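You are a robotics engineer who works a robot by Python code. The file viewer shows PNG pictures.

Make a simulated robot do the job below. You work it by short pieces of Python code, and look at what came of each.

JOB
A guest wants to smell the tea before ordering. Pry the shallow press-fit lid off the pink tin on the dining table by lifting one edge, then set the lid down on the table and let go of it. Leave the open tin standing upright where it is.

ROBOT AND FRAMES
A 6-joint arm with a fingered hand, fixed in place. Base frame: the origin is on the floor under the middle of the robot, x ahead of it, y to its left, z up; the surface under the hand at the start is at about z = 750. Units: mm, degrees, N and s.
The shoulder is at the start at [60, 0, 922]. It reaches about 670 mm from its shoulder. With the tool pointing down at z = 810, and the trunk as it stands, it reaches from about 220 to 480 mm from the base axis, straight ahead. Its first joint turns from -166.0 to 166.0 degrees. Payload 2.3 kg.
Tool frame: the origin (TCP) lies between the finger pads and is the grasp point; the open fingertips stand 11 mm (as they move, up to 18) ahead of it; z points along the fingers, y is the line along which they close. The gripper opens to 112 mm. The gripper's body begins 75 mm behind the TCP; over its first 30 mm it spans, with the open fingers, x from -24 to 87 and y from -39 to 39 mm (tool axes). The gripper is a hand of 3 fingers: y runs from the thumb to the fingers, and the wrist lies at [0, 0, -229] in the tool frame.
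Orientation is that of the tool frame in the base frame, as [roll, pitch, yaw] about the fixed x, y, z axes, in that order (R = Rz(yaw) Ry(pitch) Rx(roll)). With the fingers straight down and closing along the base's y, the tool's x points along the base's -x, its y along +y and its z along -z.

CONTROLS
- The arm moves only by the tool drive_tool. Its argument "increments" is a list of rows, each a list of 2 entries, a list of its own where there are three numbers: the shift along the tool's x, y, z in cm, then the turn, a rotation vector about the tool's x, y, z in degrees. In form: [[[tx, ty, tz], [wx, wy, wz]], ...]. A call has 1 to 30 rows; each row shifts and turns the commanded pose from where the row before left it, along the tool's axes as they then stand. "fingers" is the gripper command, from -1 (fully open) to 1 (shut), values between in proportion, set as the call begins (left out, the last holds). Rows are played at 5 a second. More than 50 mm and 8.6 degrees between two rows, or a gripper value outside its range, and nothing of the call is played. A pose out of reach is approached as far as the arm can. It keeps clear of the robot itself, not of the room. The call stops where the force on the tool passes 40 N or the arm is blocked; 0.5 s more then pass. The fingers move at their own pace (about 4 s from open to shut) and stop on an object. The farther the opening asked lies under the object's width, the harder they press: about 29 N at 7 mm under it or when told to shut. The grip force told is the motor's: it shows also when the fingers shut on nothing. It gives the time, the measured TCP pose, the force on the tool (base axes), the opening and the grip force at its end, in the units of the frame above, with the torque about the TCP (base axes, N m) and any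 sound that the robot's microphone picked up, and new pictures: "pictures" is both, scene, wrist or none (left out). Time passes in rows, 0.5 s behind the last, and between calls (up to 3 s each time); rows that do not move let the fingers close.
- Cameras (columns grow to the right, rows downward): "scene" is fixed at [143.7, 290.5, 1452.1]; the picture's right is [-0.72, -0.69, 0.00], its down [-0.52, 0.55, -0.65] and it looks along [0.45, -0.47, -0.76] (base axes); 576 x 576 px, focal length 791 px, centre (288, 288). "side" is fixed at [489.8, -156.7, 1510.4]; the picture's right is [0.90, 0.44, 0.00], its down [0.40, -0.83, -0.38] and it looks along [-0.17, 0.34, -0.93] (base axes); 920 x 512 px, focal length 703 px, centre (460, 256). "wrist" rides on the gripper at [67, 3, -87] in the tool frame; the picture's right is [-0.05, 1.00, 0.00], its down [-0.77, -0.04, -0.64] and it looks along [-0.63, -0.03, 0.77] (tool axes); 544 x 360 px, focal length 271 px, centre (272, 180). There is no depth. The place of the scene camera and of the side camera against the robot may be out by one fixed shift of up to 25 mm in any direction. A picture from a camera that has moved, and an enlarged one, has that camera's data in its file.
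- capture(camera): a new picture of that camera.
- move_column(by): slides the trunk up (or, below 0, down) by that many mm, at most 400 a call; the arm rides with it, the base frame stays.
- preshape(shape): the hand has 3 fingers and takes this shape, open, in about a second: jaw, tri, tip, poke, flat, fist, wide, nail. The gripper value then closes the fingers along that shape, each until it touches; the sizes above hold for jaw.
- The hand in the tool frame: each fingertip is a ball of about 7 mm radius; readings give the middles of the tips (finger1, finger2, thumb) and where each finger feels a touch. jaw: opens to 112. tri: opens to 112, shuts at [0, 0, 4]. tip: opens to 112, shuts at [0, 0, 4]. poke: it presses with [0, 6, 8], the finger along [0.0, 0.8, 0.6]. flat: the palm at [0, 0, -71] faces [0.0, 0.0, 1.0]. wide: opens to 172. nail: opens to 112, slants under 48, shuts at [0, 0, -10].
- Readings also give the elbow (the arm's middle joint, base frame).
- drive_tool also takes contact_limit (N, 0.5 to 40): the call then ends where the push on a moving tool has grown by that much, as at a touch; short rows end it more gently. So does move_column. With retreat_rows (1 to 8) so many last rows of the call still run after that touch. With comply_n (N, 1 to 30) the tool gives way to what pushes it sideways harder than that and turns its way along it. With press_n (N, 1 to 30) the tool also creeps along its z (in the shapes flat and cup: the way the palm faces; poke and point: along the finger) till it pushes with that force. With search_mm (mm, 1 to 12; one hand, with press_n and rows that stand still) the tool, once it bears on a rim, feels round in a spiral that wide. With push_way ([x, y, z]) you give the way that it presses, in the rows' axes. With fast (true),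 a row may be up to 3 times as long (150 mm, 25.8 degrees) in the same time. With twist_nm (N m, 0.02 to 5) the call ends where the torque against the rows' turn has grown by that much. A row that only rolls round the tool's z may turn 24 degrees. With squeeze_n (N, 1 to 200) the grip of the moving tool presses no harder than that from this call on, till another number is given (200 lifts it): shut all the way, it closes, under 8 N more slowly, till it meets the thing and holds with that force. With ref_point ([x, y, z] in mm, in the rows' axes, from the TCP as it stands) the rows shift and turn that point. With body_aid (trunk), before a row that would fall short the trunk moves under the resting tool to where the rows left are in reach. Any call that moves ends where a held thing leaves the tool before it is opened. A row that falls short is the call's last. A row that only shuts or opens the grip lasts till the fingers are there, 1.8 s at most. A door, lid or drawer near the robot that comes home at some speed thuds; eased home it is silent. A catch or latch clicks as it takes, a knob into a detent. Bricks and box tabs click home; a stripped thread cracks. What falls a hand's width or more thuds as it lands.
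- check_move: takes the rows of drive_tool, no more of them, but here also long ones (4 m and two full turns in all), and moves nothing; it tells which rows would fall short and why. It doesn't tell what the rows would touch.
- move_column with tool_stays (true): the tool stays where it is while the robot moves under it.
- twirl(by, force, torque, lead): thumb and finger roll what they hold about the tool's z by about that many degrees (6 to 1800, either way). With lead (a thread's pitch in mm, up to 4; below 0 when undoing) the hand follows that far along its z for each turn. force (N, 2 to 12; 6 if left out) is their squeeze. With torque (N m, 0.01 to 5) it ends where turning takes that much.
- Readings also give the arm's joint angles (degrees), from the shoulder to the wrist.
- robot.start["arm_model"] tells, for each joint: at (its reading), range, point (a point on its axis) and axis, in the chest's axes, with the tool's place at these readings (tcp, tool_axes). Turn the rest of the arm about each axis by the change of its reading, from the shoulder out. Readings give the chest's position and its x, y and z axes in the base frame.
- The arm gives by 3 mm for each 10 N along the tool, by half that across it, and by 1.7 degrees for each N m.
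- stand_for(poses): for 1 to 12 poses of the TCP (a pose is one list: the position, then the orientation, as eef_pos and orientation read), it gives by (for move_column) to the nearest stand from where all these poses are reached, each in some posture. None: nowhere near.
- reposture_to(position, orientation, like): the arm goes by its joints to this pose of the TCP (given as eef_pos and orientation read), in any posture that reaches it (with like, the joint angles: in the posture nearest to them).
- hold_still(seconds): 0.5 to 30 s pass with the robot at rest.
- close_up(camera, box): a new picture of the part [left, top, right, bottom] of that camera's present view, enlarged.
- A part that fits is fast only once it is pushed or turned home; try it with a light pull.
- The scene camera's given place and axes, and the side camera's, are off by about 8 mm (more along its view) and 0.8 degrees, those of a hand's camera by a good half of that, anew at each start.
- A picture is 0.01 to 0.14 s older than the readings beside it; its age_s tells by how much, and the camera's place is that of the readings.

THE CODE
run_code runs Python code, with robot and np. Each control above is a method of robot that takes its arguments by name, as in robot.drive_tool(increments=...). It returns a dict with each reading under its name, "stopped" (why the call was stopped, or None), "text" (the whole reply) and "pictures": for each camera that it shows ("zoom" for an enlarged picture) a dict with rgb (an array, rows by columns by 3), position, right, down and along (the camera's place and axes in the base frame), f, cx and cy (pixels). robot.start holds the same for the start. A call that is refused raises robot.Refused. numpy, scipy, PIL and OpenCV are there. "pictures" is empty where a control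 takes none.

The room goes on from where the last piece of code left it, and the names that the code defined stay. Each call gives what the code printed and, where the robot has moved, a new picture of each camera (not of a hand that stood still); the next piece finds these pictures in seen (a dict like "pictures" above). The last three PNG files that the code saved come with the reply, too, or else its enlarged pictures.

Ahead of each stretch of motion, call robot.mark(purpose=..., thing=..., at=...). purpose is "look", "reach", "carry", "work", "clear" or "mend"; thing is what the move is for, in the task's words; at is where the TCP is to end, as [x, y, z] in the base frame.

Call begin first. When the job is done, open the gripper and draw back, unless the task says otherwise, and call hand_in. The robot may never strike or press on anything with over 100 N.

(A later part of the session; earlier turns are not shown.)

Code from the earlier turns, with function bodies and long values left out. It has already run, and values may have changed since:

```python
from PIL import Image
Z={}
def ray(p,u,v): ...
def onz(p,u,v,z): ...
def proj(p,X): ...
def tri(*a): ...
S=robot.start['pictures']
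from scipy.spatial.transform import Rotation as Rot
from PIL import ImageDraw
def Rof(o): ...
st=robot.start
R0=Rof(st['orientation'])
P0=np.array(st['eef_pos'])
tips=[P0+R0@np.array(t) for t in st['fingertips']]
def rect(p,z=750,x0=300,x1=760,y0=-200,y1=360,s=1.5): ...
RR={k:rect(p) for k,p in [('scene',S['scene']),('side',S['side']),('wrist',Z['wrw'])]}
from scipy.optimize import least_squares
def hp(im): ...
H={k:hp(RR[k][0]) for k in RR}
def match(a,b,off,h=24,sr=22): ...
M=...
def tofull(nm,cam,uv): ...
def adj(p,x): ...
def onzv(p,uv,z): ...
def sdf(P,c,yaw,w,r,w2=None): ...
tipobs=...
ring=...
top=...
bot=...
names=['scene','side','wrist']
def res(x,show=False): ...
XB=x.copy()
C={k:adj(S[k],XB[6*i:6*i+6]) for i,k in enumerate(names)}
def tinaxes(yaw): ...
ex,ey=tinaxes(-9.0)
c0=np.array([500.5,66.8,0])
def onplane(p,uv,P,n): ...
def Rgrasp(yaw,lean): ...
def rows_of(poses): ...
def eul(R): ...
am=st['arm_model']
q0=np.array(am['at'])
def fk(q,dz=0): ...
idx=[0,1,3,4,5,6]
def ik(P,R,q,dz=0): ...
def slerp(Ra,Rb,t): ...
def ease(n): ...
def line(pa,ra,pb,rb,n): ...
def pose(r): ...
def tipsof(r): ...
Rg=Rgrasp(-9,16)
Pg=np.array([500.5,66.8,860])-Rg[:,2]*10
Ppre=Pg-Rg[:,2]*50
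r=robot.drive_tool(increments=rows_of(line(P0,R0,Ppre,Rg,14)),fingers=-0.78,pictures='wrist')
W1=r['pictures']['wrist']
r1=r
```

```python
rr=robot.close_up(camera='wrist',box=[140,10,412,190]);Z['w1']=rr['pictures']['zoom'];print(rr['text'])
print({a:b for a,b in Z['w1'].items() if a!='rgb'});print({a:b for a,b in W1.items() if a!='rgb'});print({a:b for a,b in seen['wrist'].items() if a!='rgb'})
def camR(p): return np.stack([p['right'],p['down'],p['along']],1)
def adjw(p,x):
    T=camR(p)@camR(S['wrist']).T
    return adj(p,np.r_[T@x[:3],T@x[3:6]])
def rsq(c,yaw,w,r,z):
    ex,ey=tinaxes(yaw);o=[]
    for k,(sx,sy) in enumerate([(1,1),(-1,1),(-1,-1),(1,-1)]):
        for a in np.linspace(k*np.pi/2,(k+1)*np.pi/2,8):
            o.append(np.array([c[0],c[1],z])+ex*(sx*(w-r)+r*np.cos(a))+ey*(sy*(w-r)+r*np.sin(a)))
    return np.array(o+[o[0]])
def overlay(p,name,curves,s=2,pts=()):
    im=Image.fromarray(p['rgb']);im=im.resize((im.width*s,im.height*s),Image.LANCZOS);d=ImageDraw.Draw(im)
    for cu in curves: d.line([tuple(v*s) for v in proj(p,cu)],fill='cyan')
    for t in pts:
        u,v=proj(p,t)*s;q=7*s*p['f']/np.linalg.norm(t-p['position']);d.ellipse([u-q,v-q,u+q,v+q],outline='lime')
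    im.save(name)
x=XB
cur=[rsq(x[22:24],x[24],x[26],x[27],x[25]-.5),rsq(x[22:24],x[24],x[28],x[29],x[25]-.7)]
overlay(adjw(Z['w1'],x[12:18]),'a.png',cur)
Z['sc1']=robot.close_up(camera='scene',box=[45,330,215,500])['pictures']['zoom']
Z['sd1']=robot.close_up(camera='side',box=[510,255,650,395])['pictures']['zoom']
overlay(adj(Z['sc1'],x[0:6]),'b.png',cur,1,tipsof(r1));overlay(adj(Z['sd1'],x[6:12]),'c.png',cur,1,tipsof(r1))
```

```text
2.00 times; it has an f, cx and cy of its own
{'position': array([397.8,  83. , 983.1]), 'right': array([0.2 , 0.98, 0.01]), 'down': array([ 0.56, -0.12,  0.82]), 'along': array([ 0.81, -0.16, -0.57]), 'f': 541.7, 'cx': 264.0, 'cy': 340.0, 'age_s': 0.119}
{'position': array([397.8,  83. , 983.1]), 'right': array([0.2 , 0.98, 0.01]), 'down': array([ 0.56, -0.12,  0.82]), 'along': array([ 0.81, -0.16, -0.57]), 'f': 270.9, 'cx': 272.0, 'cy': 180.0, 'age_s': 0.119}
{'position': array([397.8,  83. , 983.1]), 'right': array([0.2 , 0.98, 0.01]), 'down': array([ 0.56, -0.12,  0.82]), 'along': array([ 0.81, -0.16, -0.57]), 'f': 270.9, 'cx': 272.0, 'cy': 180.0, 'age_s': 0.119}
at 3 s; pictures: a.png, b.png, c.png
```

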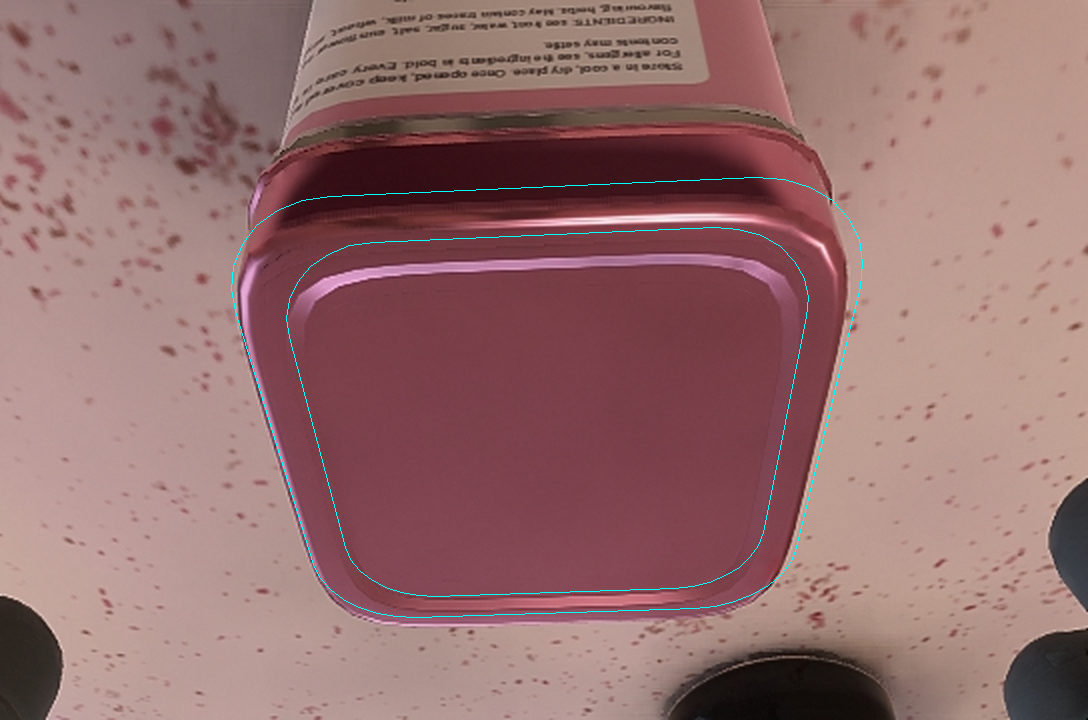

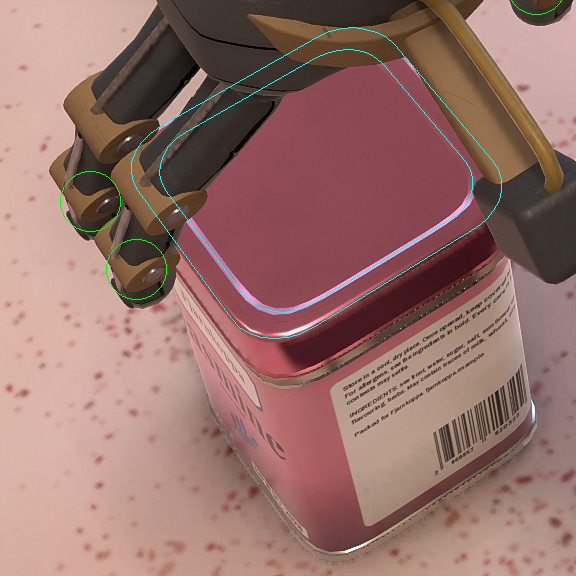

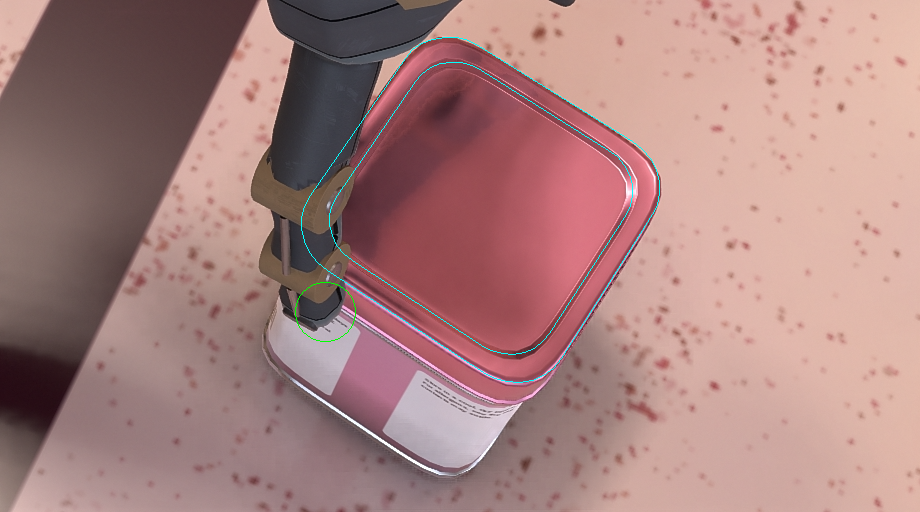

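```python
S['w1']=W1
RR['w1']=rect(W1);H['w1']=hp(RR['w1'][0])
M2=dict(M);M2[('wrist','w1')]=match('wrist','w1',(0,0));print(len(M2[('wrist','w1')][0]))
ua,ub=M2[('side','scene')];e=np.linalg.norm(onzv(C['side'],ua,XB[21])-onzv(C['scene'],ub,XB[21]),axis=1);M2[('side','scene')]=(ua[e<2],ub[e<2])
ring['w1']=tofull('w1','w1',np.array([(530,265),(710,259),(770,279),(790,320),(772,440),(752,545),(690,594),(550,600),(410,603),(350,565),(322,450),(298,335),(320,290),(380,273)])/2)
top['w1']=tofull('w1','w1',np.array([(242,330),(278,460),(315,578),(345,613),(395,625),(550,621),(715,615),(765,596),(790,555),(820,420),(845,300)])/2)
t1=tipsof(r1)
tipobs1=[('scene',0,tofull('sc1','scene',[141,279])),('scene',1,tofull('sc1','scene',[93,211])),('side',2,tofull('sd1','side',[315,298])),('scene',2,tofull('sc1','scene',[542,-1])),
         ('w1',0,np.array([845,289])/2),('w1',1,np.array([816,367])/2),('w1',2,np.array([272,350])/2)]
def res2(x,show=False):
    C={k:adj(S[k],x[6*i:6*i+6]) for i,k in enumerate(names)}
    C['w1']=adjw(W1,x[12:18]);C['wrist']=adj(C['wrist'],x[31:37])
    sh=x[18:21];zt=x[21];c=x[22:24];yaw,zl,wr_,rr,wl,rl,wb=x[24:31]
    r=[sh/14,(x[0:3]-sh)/8,(x[6:9]-sh)/8,x[3:6]/.6,x[9:12]/.6,x[12:15]/3,x[15:18]/.4,[(zt-750)/8],x[31:34]/1,x[34:37]/.15]
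    for (a,b),(ua,ub) in M2.items():
        r.append((onzv(C[a],ua,zt)-onzv(C[b],ub,zt))[:,:2].ravel()/0.6)
    for ob,tp in((tipobs,tips),(tipobs1,t1)):
      for cam,i,uv in ob:
        r.append((proj(C[cam],tp[i])-uv)*np.linalg.norm(tp[i]-C[cam]['position'])/C[cam]['f']/1.2)
    for k in C:
        r.append(sdf(onzv(C[k],ring[k],zl-0.5),c,yaw,wr_,rr)/.5)
        r.append(sdf(onzv(C[k],top[k],zl-0.7),c,yaw,wl,rl)/.5)
        if k in bot:r.append(sdf(onzv(C[k],bot[k],zt+.5),c,yaw,wb,rl)/.7)
    if show:
        for q in r: print(np.array(q) if len(q)<16 else np.std(q))
        return C
    return np.concatenate(r)
sol=least_squares(res2,np.r_[XB,np.zeros(6)],loss='soft_l1');x=sol.x
print(x[:18].reshape(3,6),x[18:]);C2=res2(x,True)
print(np.sqrt(np.diag(np.linalg.inv(sol.jac.T@sol.jac)))[18:])
X2=x.copy()
ex,ey=tinaxes(x[24]);c0=np.r_[x[22:24],0]
for uv in [(530,220),(530,205),(530,140),(530,128),(530,112)]:
    print('w1',uv,onplane(C2['w1'],tofull('w1','w1',np.array(uv)/2),c0-ex*(x[28]+.3),ex))
```

```text
114
[[  8.09 -28.94 -28.56  -0.73  -0.41  -0.75]
 [ -6.01 -10.89 -10.89  -0.12  -0.21   0.12]
 [ -1.51   0.52  -3.21   0.05   0.06  -0.07]] [  0.75 -14.94 -14.89 751.73 503.65  65.62  -9.14 867.67  31.44  11.79
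  37.4   13.9   37.39   1.41  -0.81   0.08   0.04  -0.03   0.07]
[ 0.05 -1.07 -1.06]
[ 0.92 -1.75 -1.71]
[-0.85  0.51  0.5 ]
[-1.22 -0.68 -1.24]
[-0.19 -0.34  0.2 ]
[-0.5   0.17 -1.07]
[ 0.14  0.14 -0.17]
[0.22]
[ 1.41 -0.81  0.08]
[ 0.28 -0.19  0.45]
0.08668365671390452
0.18855249964395812
0.2228382424008563
1.8404934868356255
[0.29 0.07]
[0.25 0.02]
[-0.22  0.63]
[ 0.65 -1.35]
[ 0.14 -0.98]
[-0.28 -1.25]
[ 1.28 -0.63]
[ 0.19 -0.69]
[ 0.7  -0.48]
[0.58 0.33]
[-0.72 -1.27]
[-0.09  0.02]
[ 0.49 -0.08]
[0.23 0.49]
[ 0.69  0.01  0.91 -0.26 -0.65  0.39 -0.11 -0.4 ]
[-0.16  0.12  0.   -0.98  0.39 -0.03 -0.45 -0.84]
[ 0.5   1.6   1.41 -0.03]
[ 0.06  2.33  0.09  0.92 -0.13  3.34 -0.53  0.56]
[-0.26  0.53 -0.61  0.19 -1.36  0.38  0.31 -0.11]
[-1.09 -0.03  0.06 -1.01 -0.22 -1.05]
[ 0.38  1.    1.37  1.93 -0.04  0.71 -0.85  1.7 ]
[ 1.05  0.24  3.39  4.76  1.5  -0.56 -1.58  0.06 -0.87]
[-1.35 -1.36  0.83  1.01  1.87]
[-0.17 -0.59 -0.63 -0.92 -0.28 -0.28 -0.81 -0.94 -0.63  0.12 -0.75 -1.39
 -0.4  -0.61]
[-0.65  0.52  0.51  1.06 -0.98 -1.13 -0.32  1.02  0.44 -0.07 -0.74]
[7.43 8.32 8.37 1.13 0.73 0.47 0.38 0.83 0.19 0.68 0.21 0.75 0.31 0.64
 0.54 0.57 0.06 0.04 0.03]
w1 (530, 220) [466.3   70.83 868.14]
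w1 (530, 205) [466.3   70.86 865.2 ]
w1 (530, 140) [466.33  71.   851.47]
w1 (530, 128) [466.33  71.03 848.74]
w1 (530, 112) [466.34  71.07 845.  ]
at 3 s; pictures: none, as the robot has not moved
```

```python
Rg=Rgrasp(-9.1,16);Pg=np.array([503.6,65.6,858.8])-Rg[:,2]*4.2
P,R=pose(r1)
robot.mark(purpose='reach',thing='lid of the pink tin',at=[float(v) for v in Pg])
r=robot.drive_tool(increments=rows_of(line(P,R,Pg,Rg,7)),fingers=-0.55)
print(r['text']);print(Pg,eul(Rg));print(tipsof(r));r2a=r
P,R=pose(r)
if r['stopped'] is None and np.linalg.norm(P-Pg)<3:
    r=robot.drive_tool(increments=[[[0,0,0],[0,0,0]]]*5,fingers=1,squeeze_n=24)
    print(r['text']);print(tipsof(r))
r2=r
def shots():
    for nm,cam,box in [('a','scene',[65,350,235,520]),('b','side',[490,255,650,415])]:
        Z[nm]=robot.close_up(camera=cam,box=box)['pictures']['zoom'];Image.fromarray(Z[nm]['rgb']).save(nm+'.png')
shots()
```

```text
time_s: 5.6
eef_pos: [503.9, 67.2, 865.3]
orientation: [179.9, 16.2, 171.1]
force: [0.4, 0.0, 0.0]
moment: [0.0, -0.01, -0.03]
opening: 85.6
grasp_force: 0.1
shape: jaw
fingertips: [[9.7, 50.6, 5.1], [-10.1, 49.8, 4.4], [-0.8, -50.9, 3.8]]
joint angles: [-11.1, 41.9, 0.0, 53.1, -29.4, 82.7, -92.4]
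elbow: [232.9, 35.3, 1071.7]
joints allow a turn about the tool's z of: [260.0, -80.0]
trunk travel left (down, up): [-277.0, 313.0]
chest position: [-0.3, 1.2, 922.7]
chest axes: [[1.0, 0.0, 0.0001], [0.0, 1.0, -0.0014], [-0.0001, 0.0014, 1.0]]
[502.46  65.78 862.84] [180.0, 15.999999999999996, 170.9]
[[503.91 118.42 857.78]
 [522.38 114.72 863.98]
 [497.86  16.63 861.79]]
at 6 s; pictures: scene, wrist, side, a.png, b.png
```

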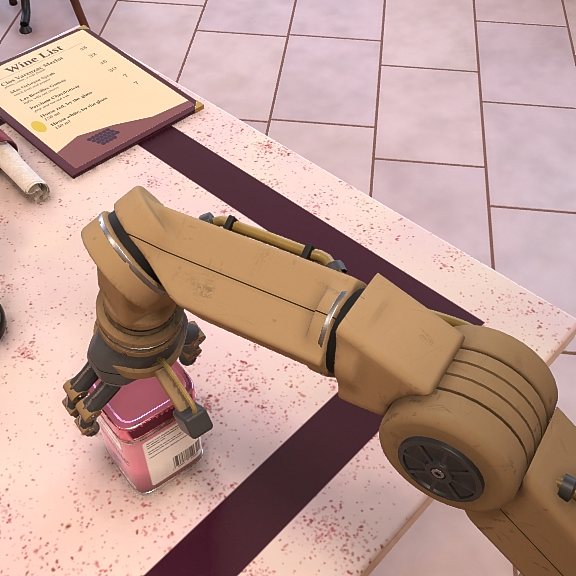

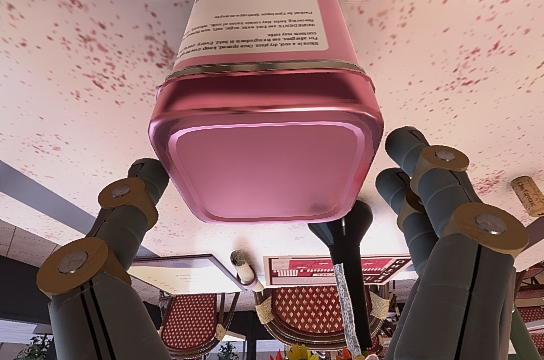

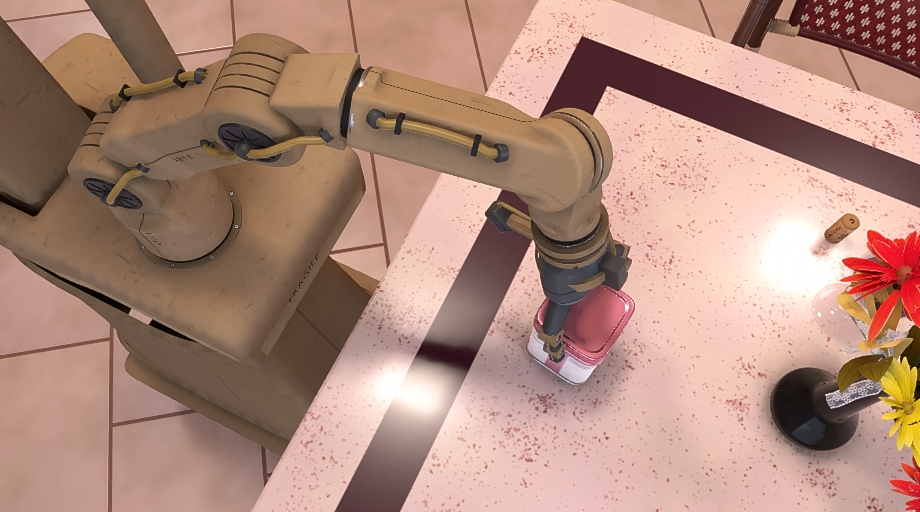

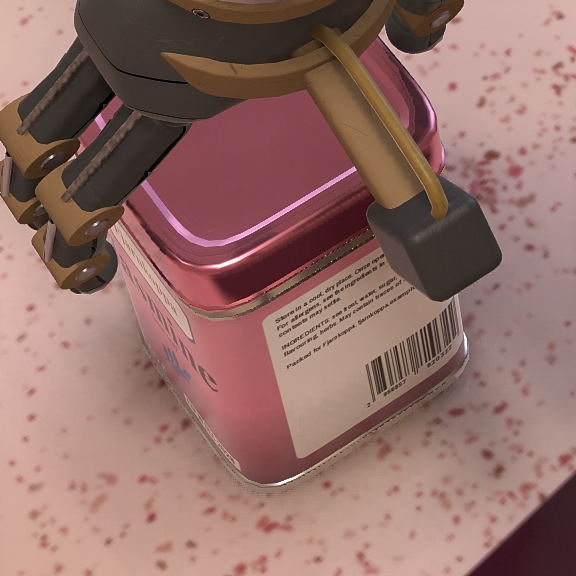

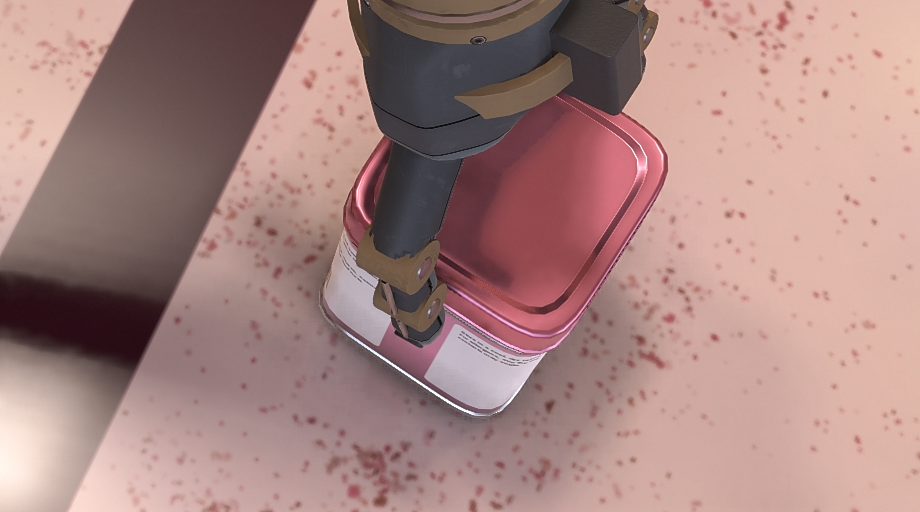

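```python
x=X2;W2=seen['wrist']
cur=[rsq(x[22:24],x[24],x[26],x[27],x[25]-.5),rsq(x[22:24],x[24],x[28],x[29],x[25]-.7),rsq(x[22:24],x[24],x[28]+.5,x[29],848.7)]
Z['w2']=robot.close_up(camera='wrist',box=[120,45,430,250])['pictures']['zoom']
overlay(adjw(Z['w2'],x[12:18]),'w.png',cur,2,tipsof(r2))
overlay(adj(Z['a'],x[0:6]),'a.png',cur,1,tipsof(r2));overlay(adj(Z['b'],x[6:12]),'b.png',cur,1,tipsof(r2))
for q in (st,r1,r2): print(fk(np.array(q['joint angles']))[0],q['eef_pos'])
```

```text
[ 287.14   71.95 1041.39] [286.3, 74.5, 1040.2]
[483.8   65.45 918.11] [483.5, 67.0, 917.1]
[503.69  65.53 864.56] [503.9, 67.2, 865.3]
at 6 s; pictures: w.png, a.png, b.png
```

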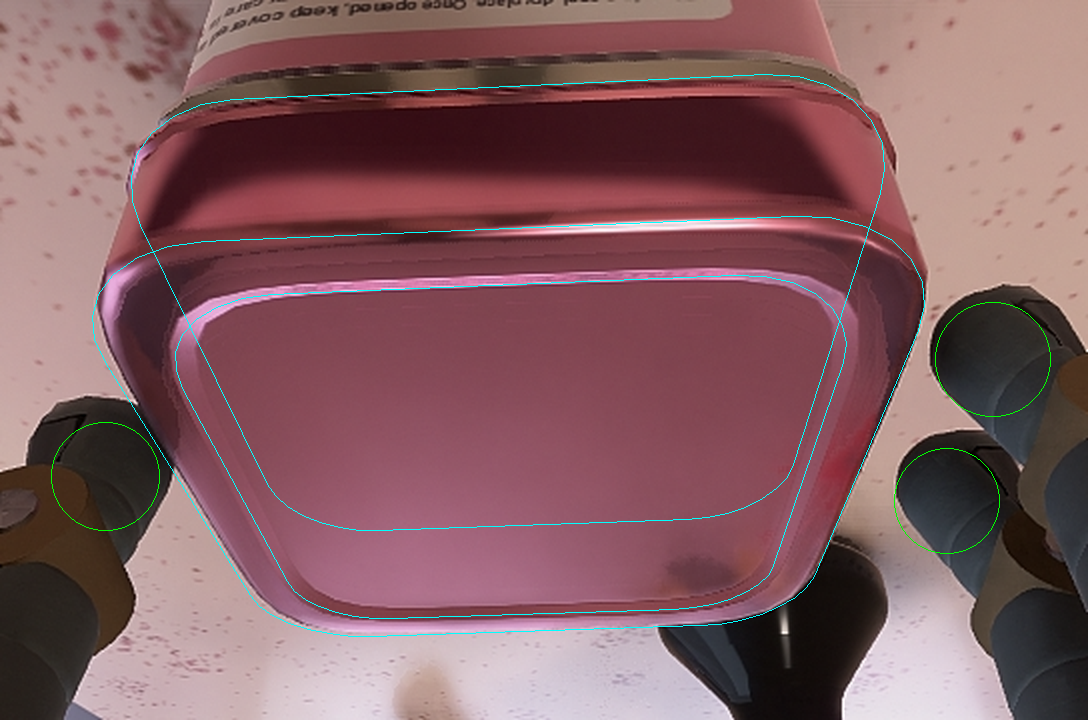

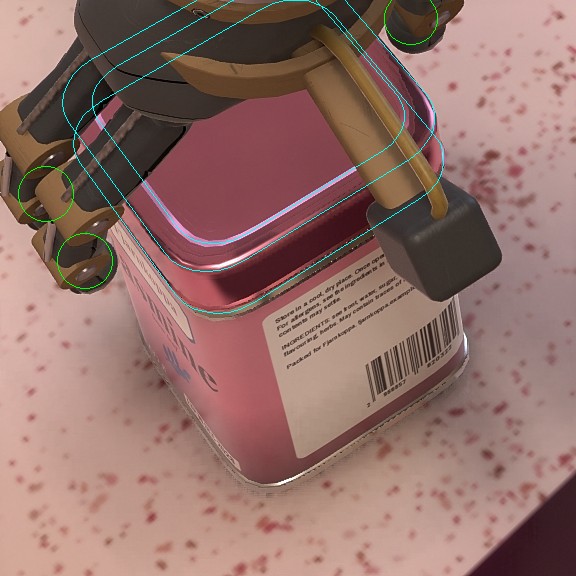

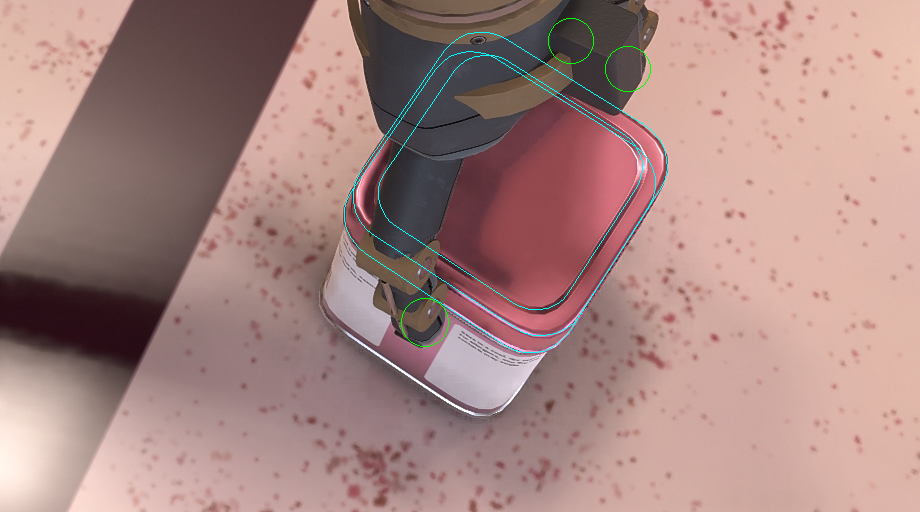

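```python
P,R=pose(r2)
ZERO=[[0,0,0],[0,0,0]]
rows=rows_of([(P,R),(P+np.array([-0.5,-0.7,-1.5]),R)])+[ZERO]*4
r=robot.drive_tool(increments=rows,fingers=1,squeeze_n=24)
print(r['text']);print(tipsof(r));r3=r
shots()
```

```text
time_s: 7.0
eef_pos: [504.4, 64.6, 863.2]
orientation: [-180.0, 16.2, 171.1]
force: [-0.7, 0.9, -0.4]
mean force: [-0.25, 0.11, 0.36]
moment: [-0.04, 0.04, -0.02]
opening: 73.1
grasp_force: 23.5
shape: jaw
fingertips: [[9.7, 43.6, 4.6], [-10.3, 43.3, 4.0], [0.5, -45.4, 4.3]]
touch: [[10.1, 39.4, 3.9], [-9.1, 40.5, 4.3], [0.5, -41.5, 2.6]]
joint angles: [-10.9, 42.0, 0.0, 53.2, -29.3, 82.5, -92.5]
elbow: [231.5, 32.2, 1073.2]
joints allow a turn about the tool's z of: [260.0, -80.0]
trunk travel left (down, up): [-277.0, 313.0]
chest position: [-0.3, 1.2, 922.7]
chest axes: [[1.0, 0.0, 0.0001], [0.0, 1.0, -0.0014], [-0.0001, 0.0014, 1.0]]
[[503.21 108.92 856.08]
 [521.97 105.68 862.23]
 [498.09  19.64 858.93]]
at 7 s; pictures: scene, wrist, side, a.png, b.png
```

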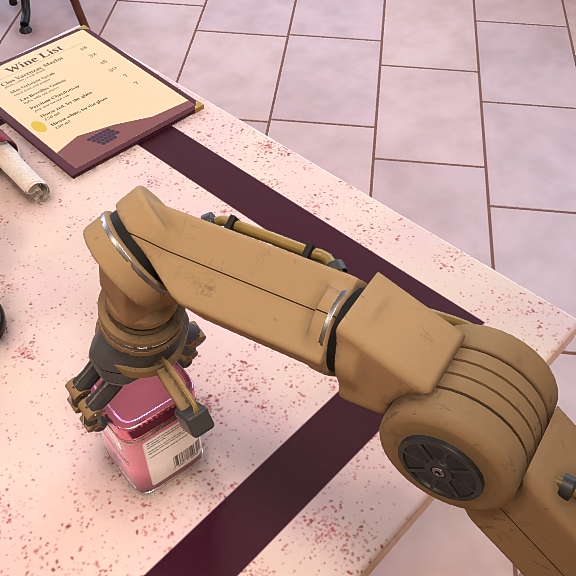

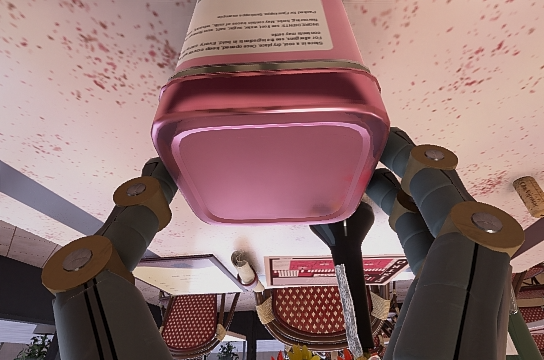

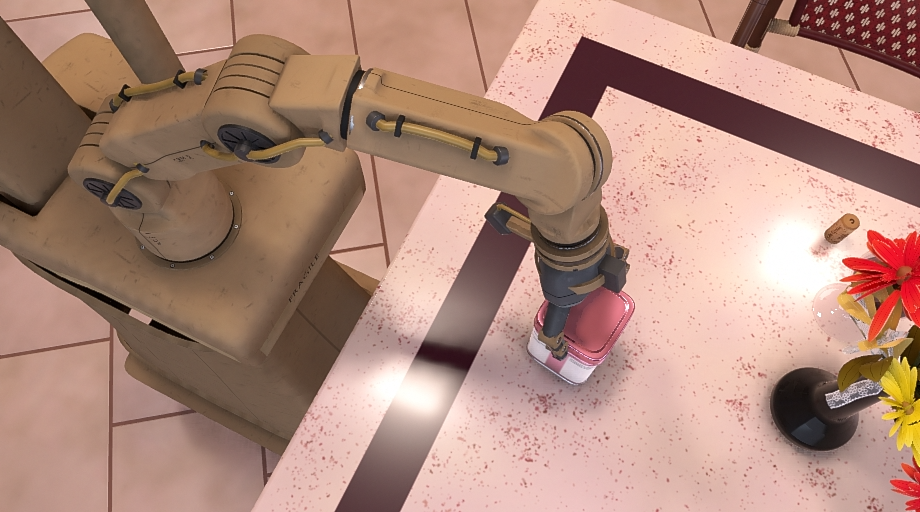

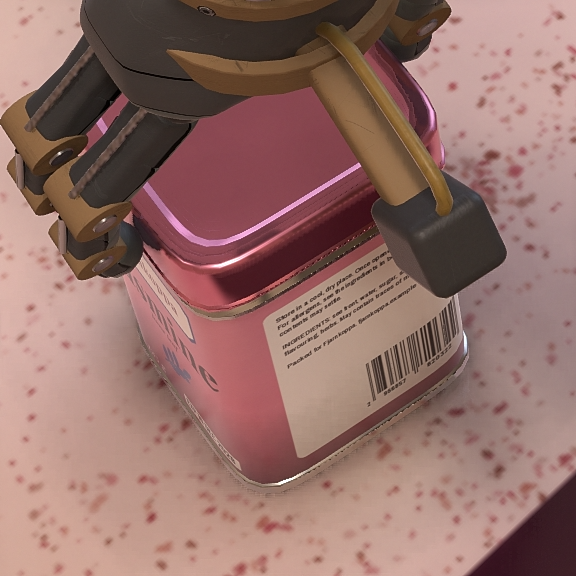

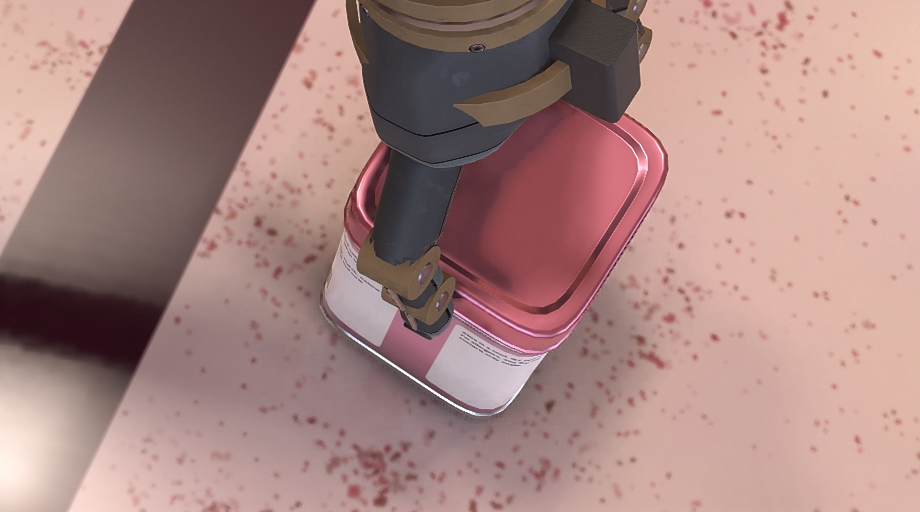

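```python
P3,R3=pose(r3)
piv=np.array([503.6,65.6,855])-ey*37.4
def pry(a,dz):
    Q=Rot.from_rotvec(ex*a,degrees=True).as_matrix()
    return piv+Q@(P3-piv)+[0,0,dz],Q@R3
ps=[pry(0,0),pry(0.3,-1.3),pry(1,-2.3),pry(2,-2.6),pry(3,-2.6),pry(4,-2.6),pry(5,-2.6)]
robot.mark(purpose='work',thing='lid of the pink tin',at=[float(v) for v in ps[-1][0]])
r=robot.drive_tool(increments=rows_of(ps))
print(r['text']);print(tipsof(r));r4=r
shots()
```

```text
time_s: 8.4
eef_pos: [503.9, 63.5, 863.0]
orientation: [175.5, 16.3, 169.3]
force: [0.0, -1.9, 1.3]
moment: [-0.38, 0.05, -0.01]
opening: 72.4
grasp_force: 24.2
shape: jaw
fingertips: [[9.7, 43.6, 4.6], [-10.3, 43.3, 4.0], [0.1, -45.8, 3.4]]
touch: [[9.8, 40.6, 3.8], [-10.0, 40.4, 4.2], [0.0, -42.2, 2.4]]
joint angles: [-8.5, 39.7, 0.0, 57.4, -23.1, 78.2, -93.4]
elbow: [227.8, 23.9, 1077.4]
joints allow a turn about the tool's z of: [260.0, -70.0]
trunk travel left (down, up): [-277.0, 313.0]
chest position: [-0.6, 0.7, 922.7]
chest axes: [[1.0, -0.0001, 0.0005], [0.0001, 1.0, -0.0009], [-0.0005, 0.0009, 1.0]]
[[503.21 108.23 859.16]
 [521.85 104.36 865.32]
 [497.3   18.55 856.27]]
at 8 s; pictures: scene, wrist, side, a.png, b.png
```

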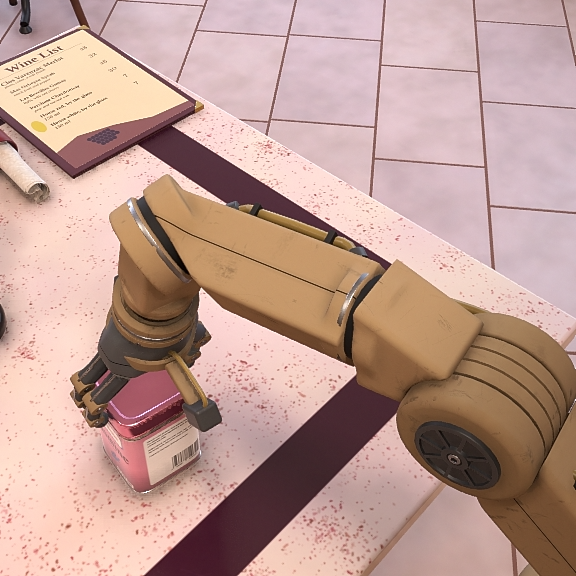

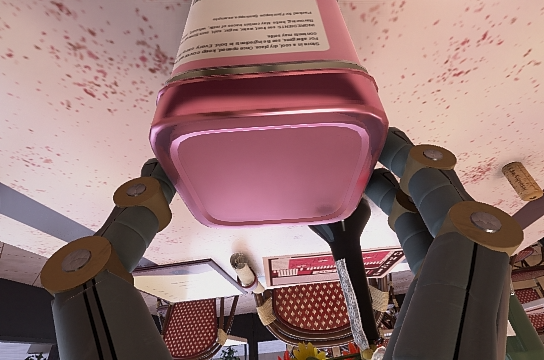

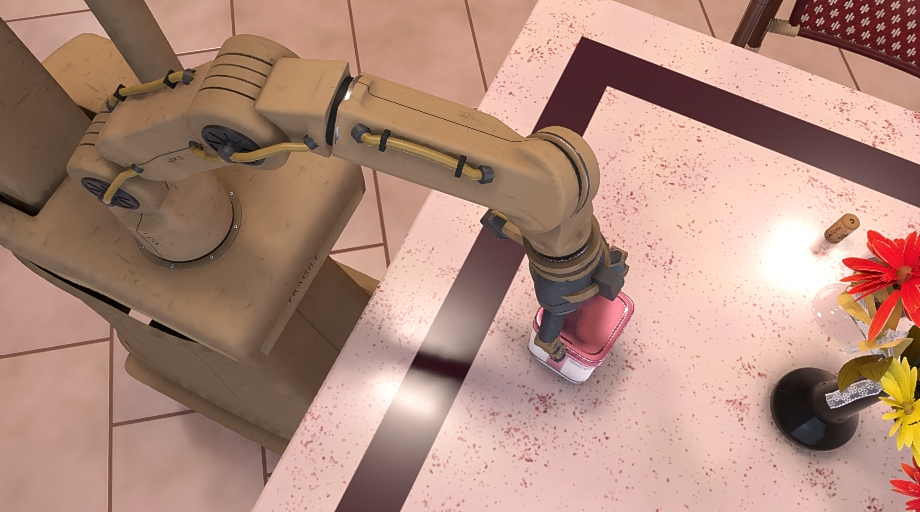

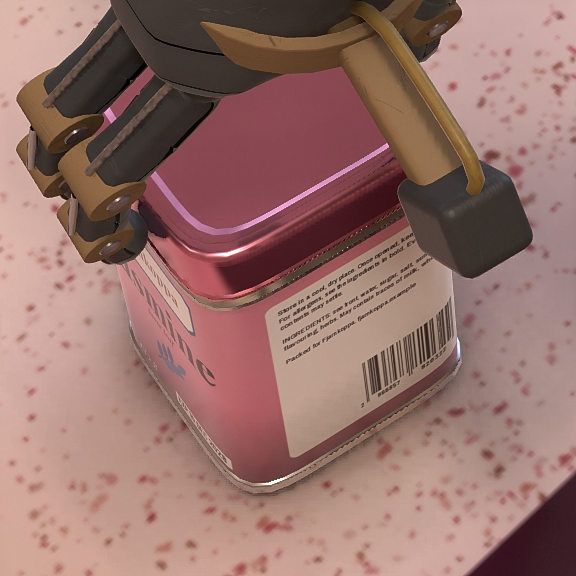

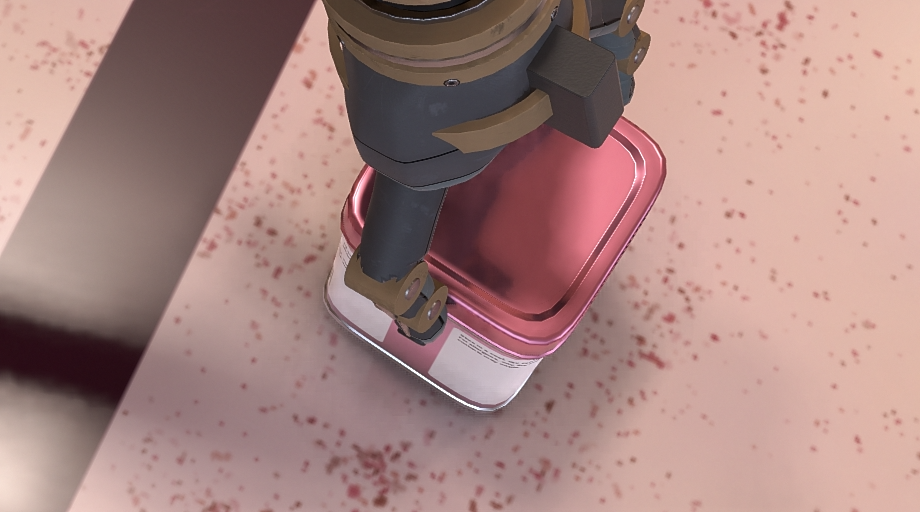

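```python
P4,R4=pose(r4)
def step(P,R,a,dy,dz=0,about=None):
    Q=Rot.from_rotvec(ex*a,degrees=True).as_matrix()
    o=P+R[:,2]*4.2 if about is None else about
    return o+Q@(P-o)+ey*dy+[0,0,dz],Q@R
ps=[step(P4,R4,a,dy,0,piv) for a,dy in [(0,0),(0,0.2),(0,0.6),(0,1.5),(0.4,2.6),(1,3.7),(1.7,4.6),(2.4,5.2),(3,5.5)]]
robot.mark(purpose='work',thing='lid of the pink tin',at=[float(v) for v in ps[-1][0]])
r=robot.drive_tool(increments=rows_of(ps),fingers=1,squeeze_n=29,press_n=10,push_way=[float(v) for v in R4.T@np.array([0,0,-1.])])
print(r['text']);print(tipsof(r));r5=r
shots()
```

```text
time_s: 10.3
eef_pos: [504.1, 68.1, 863.4]
orientation: [172.8, 16.5, 169.0]
force: [-0.6, -3.0, 8.8]
moment: [-0.78, 0.13, -0.02]
opening: 70.9
grasp_force: 29.5
shape: jaw
fingertips: [[9.7, 42.4, 4.4], [-9.7, 43.2, 5.2], [0.0, -47.7, 3.5]]
touch: [[10.2, 38.5, 4.3], [-10.3, 38.7, 4.1], [0.4, -43.4, 2.0]]
joint angles: [-7.8, 38.8, 0.0, 59.4, -19.4, 75.5, -93.9]
elbow: [224.4, 22.4, 1080.6]
joints allow a turn about the tool's z of: [260.0, -70.0]
trunk travel left (down, up): [-277.0, 313.0]
chest position: [-0.9, 1.1, 921.6]
chest axes: [[1.0, 0.0, 0.0014], [0.0, 1.0, -0.0008], [-0.0014, 0.0008, 1.0]]
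[[502.84 111.76 861.55]
 [521.46 109.05 866.4 ]
 [497.79  21.56 854.34]]
at 10 s; pictures: scene, wrist, side, a.png, b.png
```

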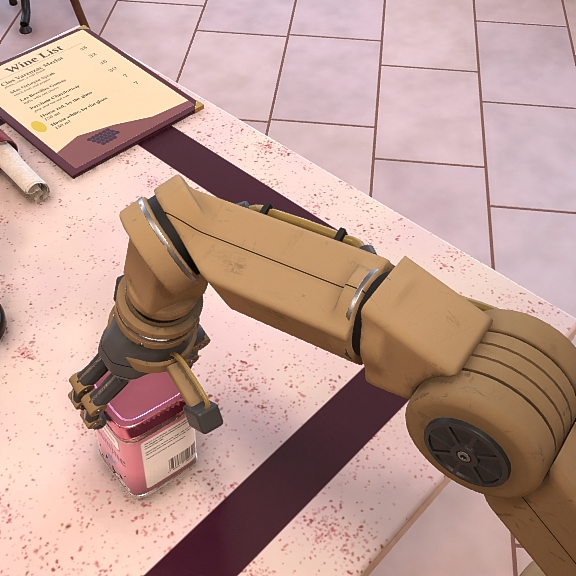

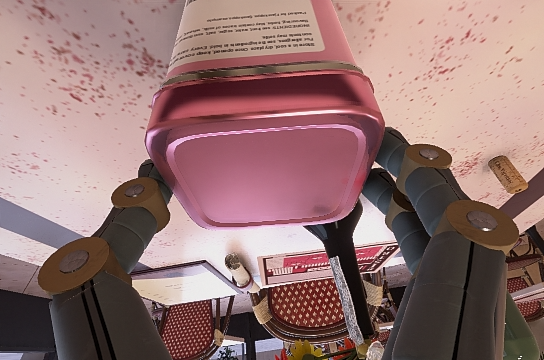

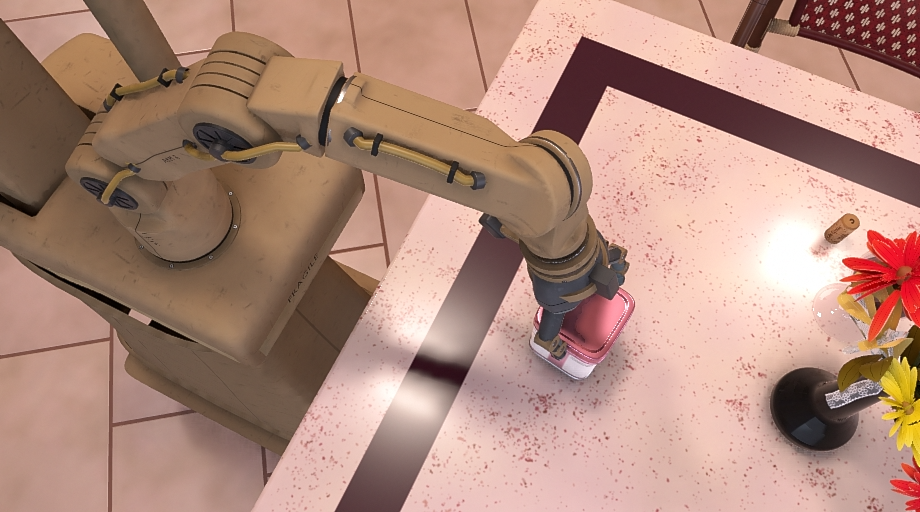

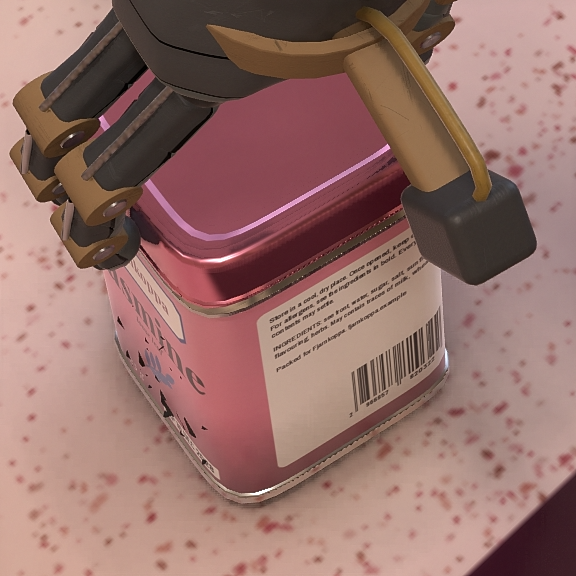

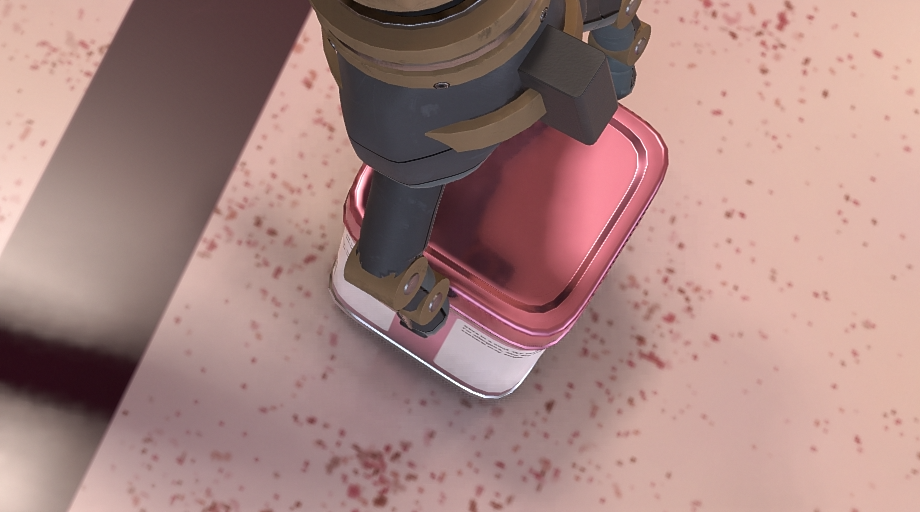

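```python
for nm,cam,box in [('a','scene',[85,420,175,510]),('b','wrist',[135,0,405,180])]:
    Z[nm]=robot.close_up(camera=cam,box=box)['pictures']['zoom'];im=Image.fromarray(Z[nm]['rgb']);im.resize((im.width*2,im.height*2),Image.LANCZOS).save(nm+'.png')
```

```text
at 10 s; pictures: a.png, b.png
```

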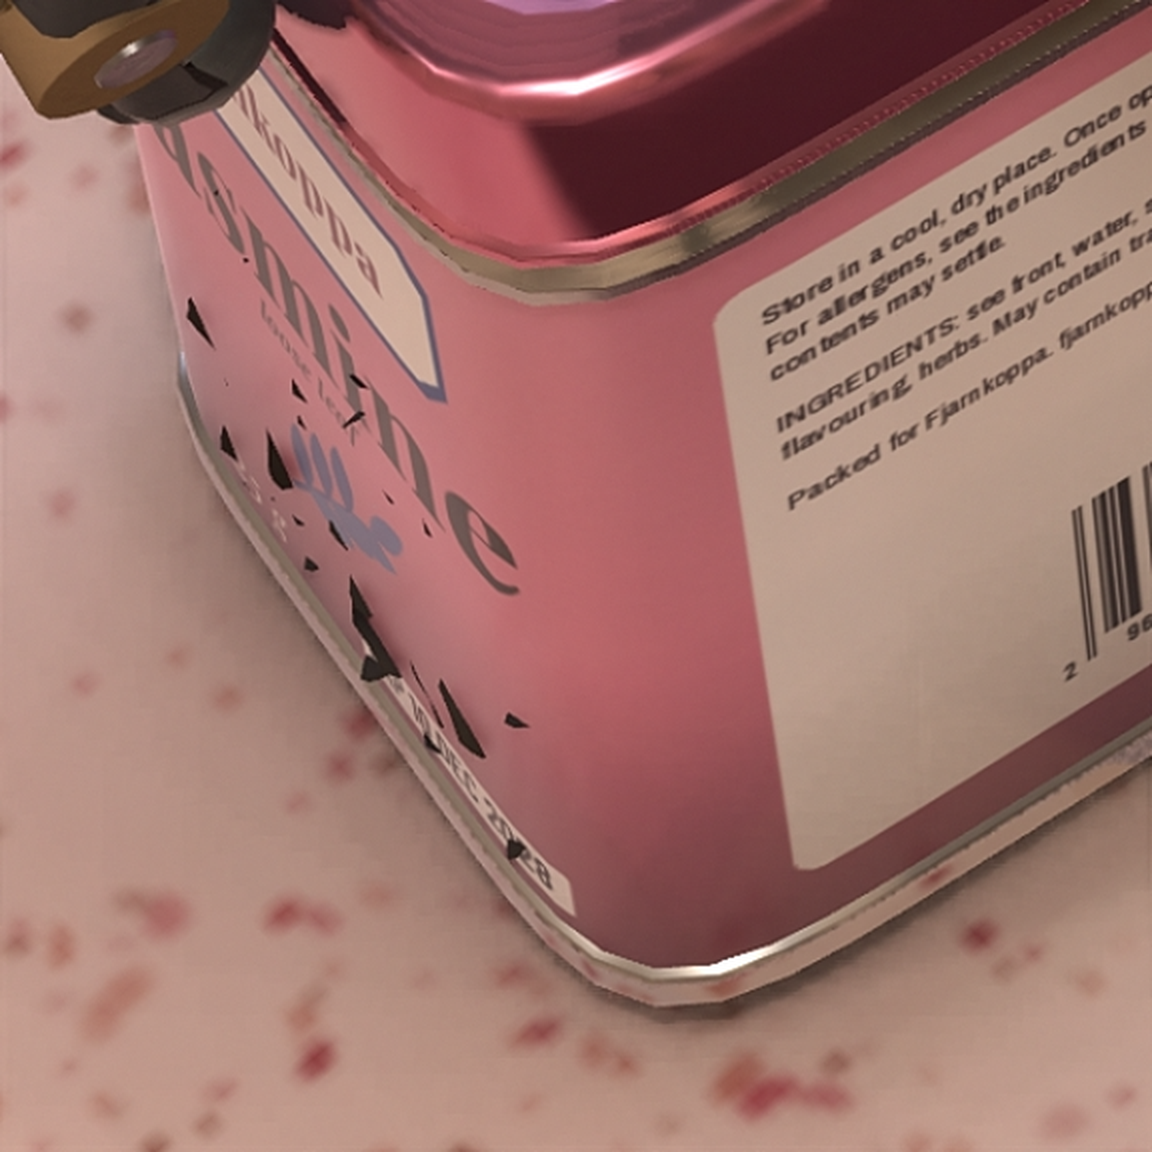

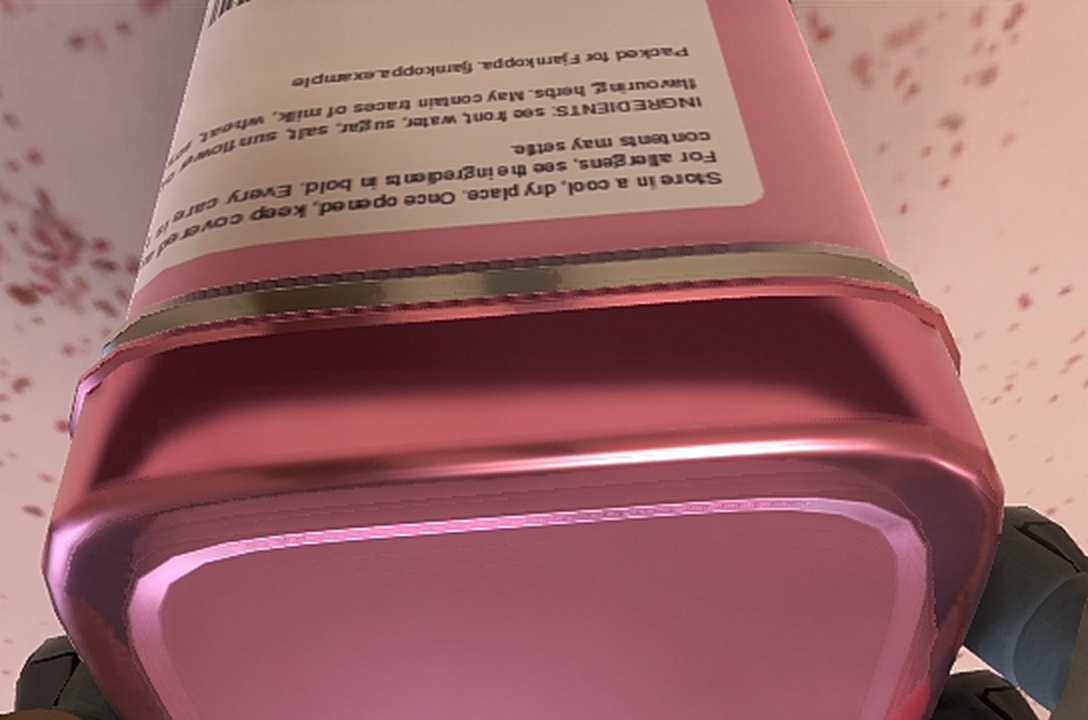

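```python
x=X2
pw=adjw(seen['wrist'],x[12:18]);pzb=adjw(Z['b'],x[12:18])
Z['w5']=robot.close_up(camera='wrist',box=[120,45,430,250])['pictures']['zoom']
Z['s5']=robot.close_up(camera='scene',box=[65,350,235,520])['pictures']['zoom']
Z['d5']=robot.close_up(camera='side',box=[490,255,650,415])['pictures']['zoom']
cL=np.array([x[22],x[23],858.])
def tocam(p,v):
    Q=Rot.from_rotvec(ex*v[3]+ey*v[4]+np.array([0,0,v[5]]),degrees=True).as_matrix();t=ex*v[0]+ey*v[1]+np.array([0,0,v[2]])
    q=dict(p);q['position']=Q.T@(p['position']-cL-t)+cL
    for k in('right','down','along'):q[k]=Q.T@p[k]
    return q
def totin(X,v):
    Q=Rot.from_rotvec(ex*v[3]+ey*v[4]+np.array([0,0,v[5]]),degrees=True).as_matrix();t=ex*v[0]+ey*v[1]+np.array([0,0,v[2]])
    return (X-cL-t)@Q+cL
obs=[(adj(Z['s5'],x[0:6]),'ring',[(160,198),(205,237),(300,196),(385,149)]),
     (adj(Z['s5'],x[0:6]),'bot',[(450,378),(436,403),(360,456),(280,501),(255,506)]),
     (adj(Z['d5'],x[6:12]),'top',[(645,122),(664,142),(666,160),(355,190)]),
     (adj(Z['d5'],x[6:12]),'ring',[(644,157),(606,235),(535,308),(480,283)]),
     (adj(Z['d5'],x[6:12]),'bot',[(329,288),(345,313),(420,364),(490,400),(510,391)]),
     (pzb,'ring',np.array([(520,524),(800,505),(900,530),(250,552),(150,595)])/2),
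     (pw,'top',[(160,176),(187,218),(210,229),(270,227),(330,223),(352,210),(370,168)])]
def rf(v,obs):
    o=[]
    for p,k,uv in obs:
        q=tocam(p,v);uv=np.array(uv,float)
        z,w,rr={'ring':(x[25]-.5,x[26],x[27]),'top':(x[25]-.7,x[28],x[29]),'bot':(x[21]+.5,x[30],x[29])}[k]
        o.append(sdf(onzv(q,uv,z),x[22:24],x[24],w,rr))
    return np.concatenate(o)
s=least_squares(rf,np.zeros(6),args=(obs,));print(s.x,np.std(s.fun));v5=s.x
s2=least_squares(rf,s.x,args=(obs[-2:],));print(s2.x,np.std(s2.fun))
s3=least_squares(rf,s.x,args=(obs[:-2],));print(s3.x,np.std(s3.fun))
for v in (s.x,s2.x):
    T=totin(tipsof(r5),v)-c0;print(np.c_[T@ex,T@ey,T[:,2]])
cur=cur[:3]+[rsq(x[22:24],x[24],x[30],x[29],x[21]+.5)]
overlay(tocam(adjw(Z['w5'],x[12:18]),v5),'w.png',cur,2,totin(tipsof(r5),v5))
overlay(tocam(adj(Z['s5'],x[0:6]),v5),'a.png',cur,1,totin(tipsof(r5),v5))
```

```text
[-0.73  0.66  2.88  3.55  0.77 -0.55] 0.8094740094023201
[-0.47  0.91  2.93  4.63  0.68 -0.35] 0.4976444846879422
[-0.04  0.64  0.53  3.55  0.84  0.36] 0.492563610837163
[[ -7.81  44.65 855.8 ]
 [ 10.93  45.42 860.86]
 [  2.45 -45.38 854.29]]
[[ -7.91  44.37 854.94]
 [ 10.85  45.17 859.96]
 [  2.02 -45.7  855.11]]
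at 10 s; pictures: w.png, a.png
```

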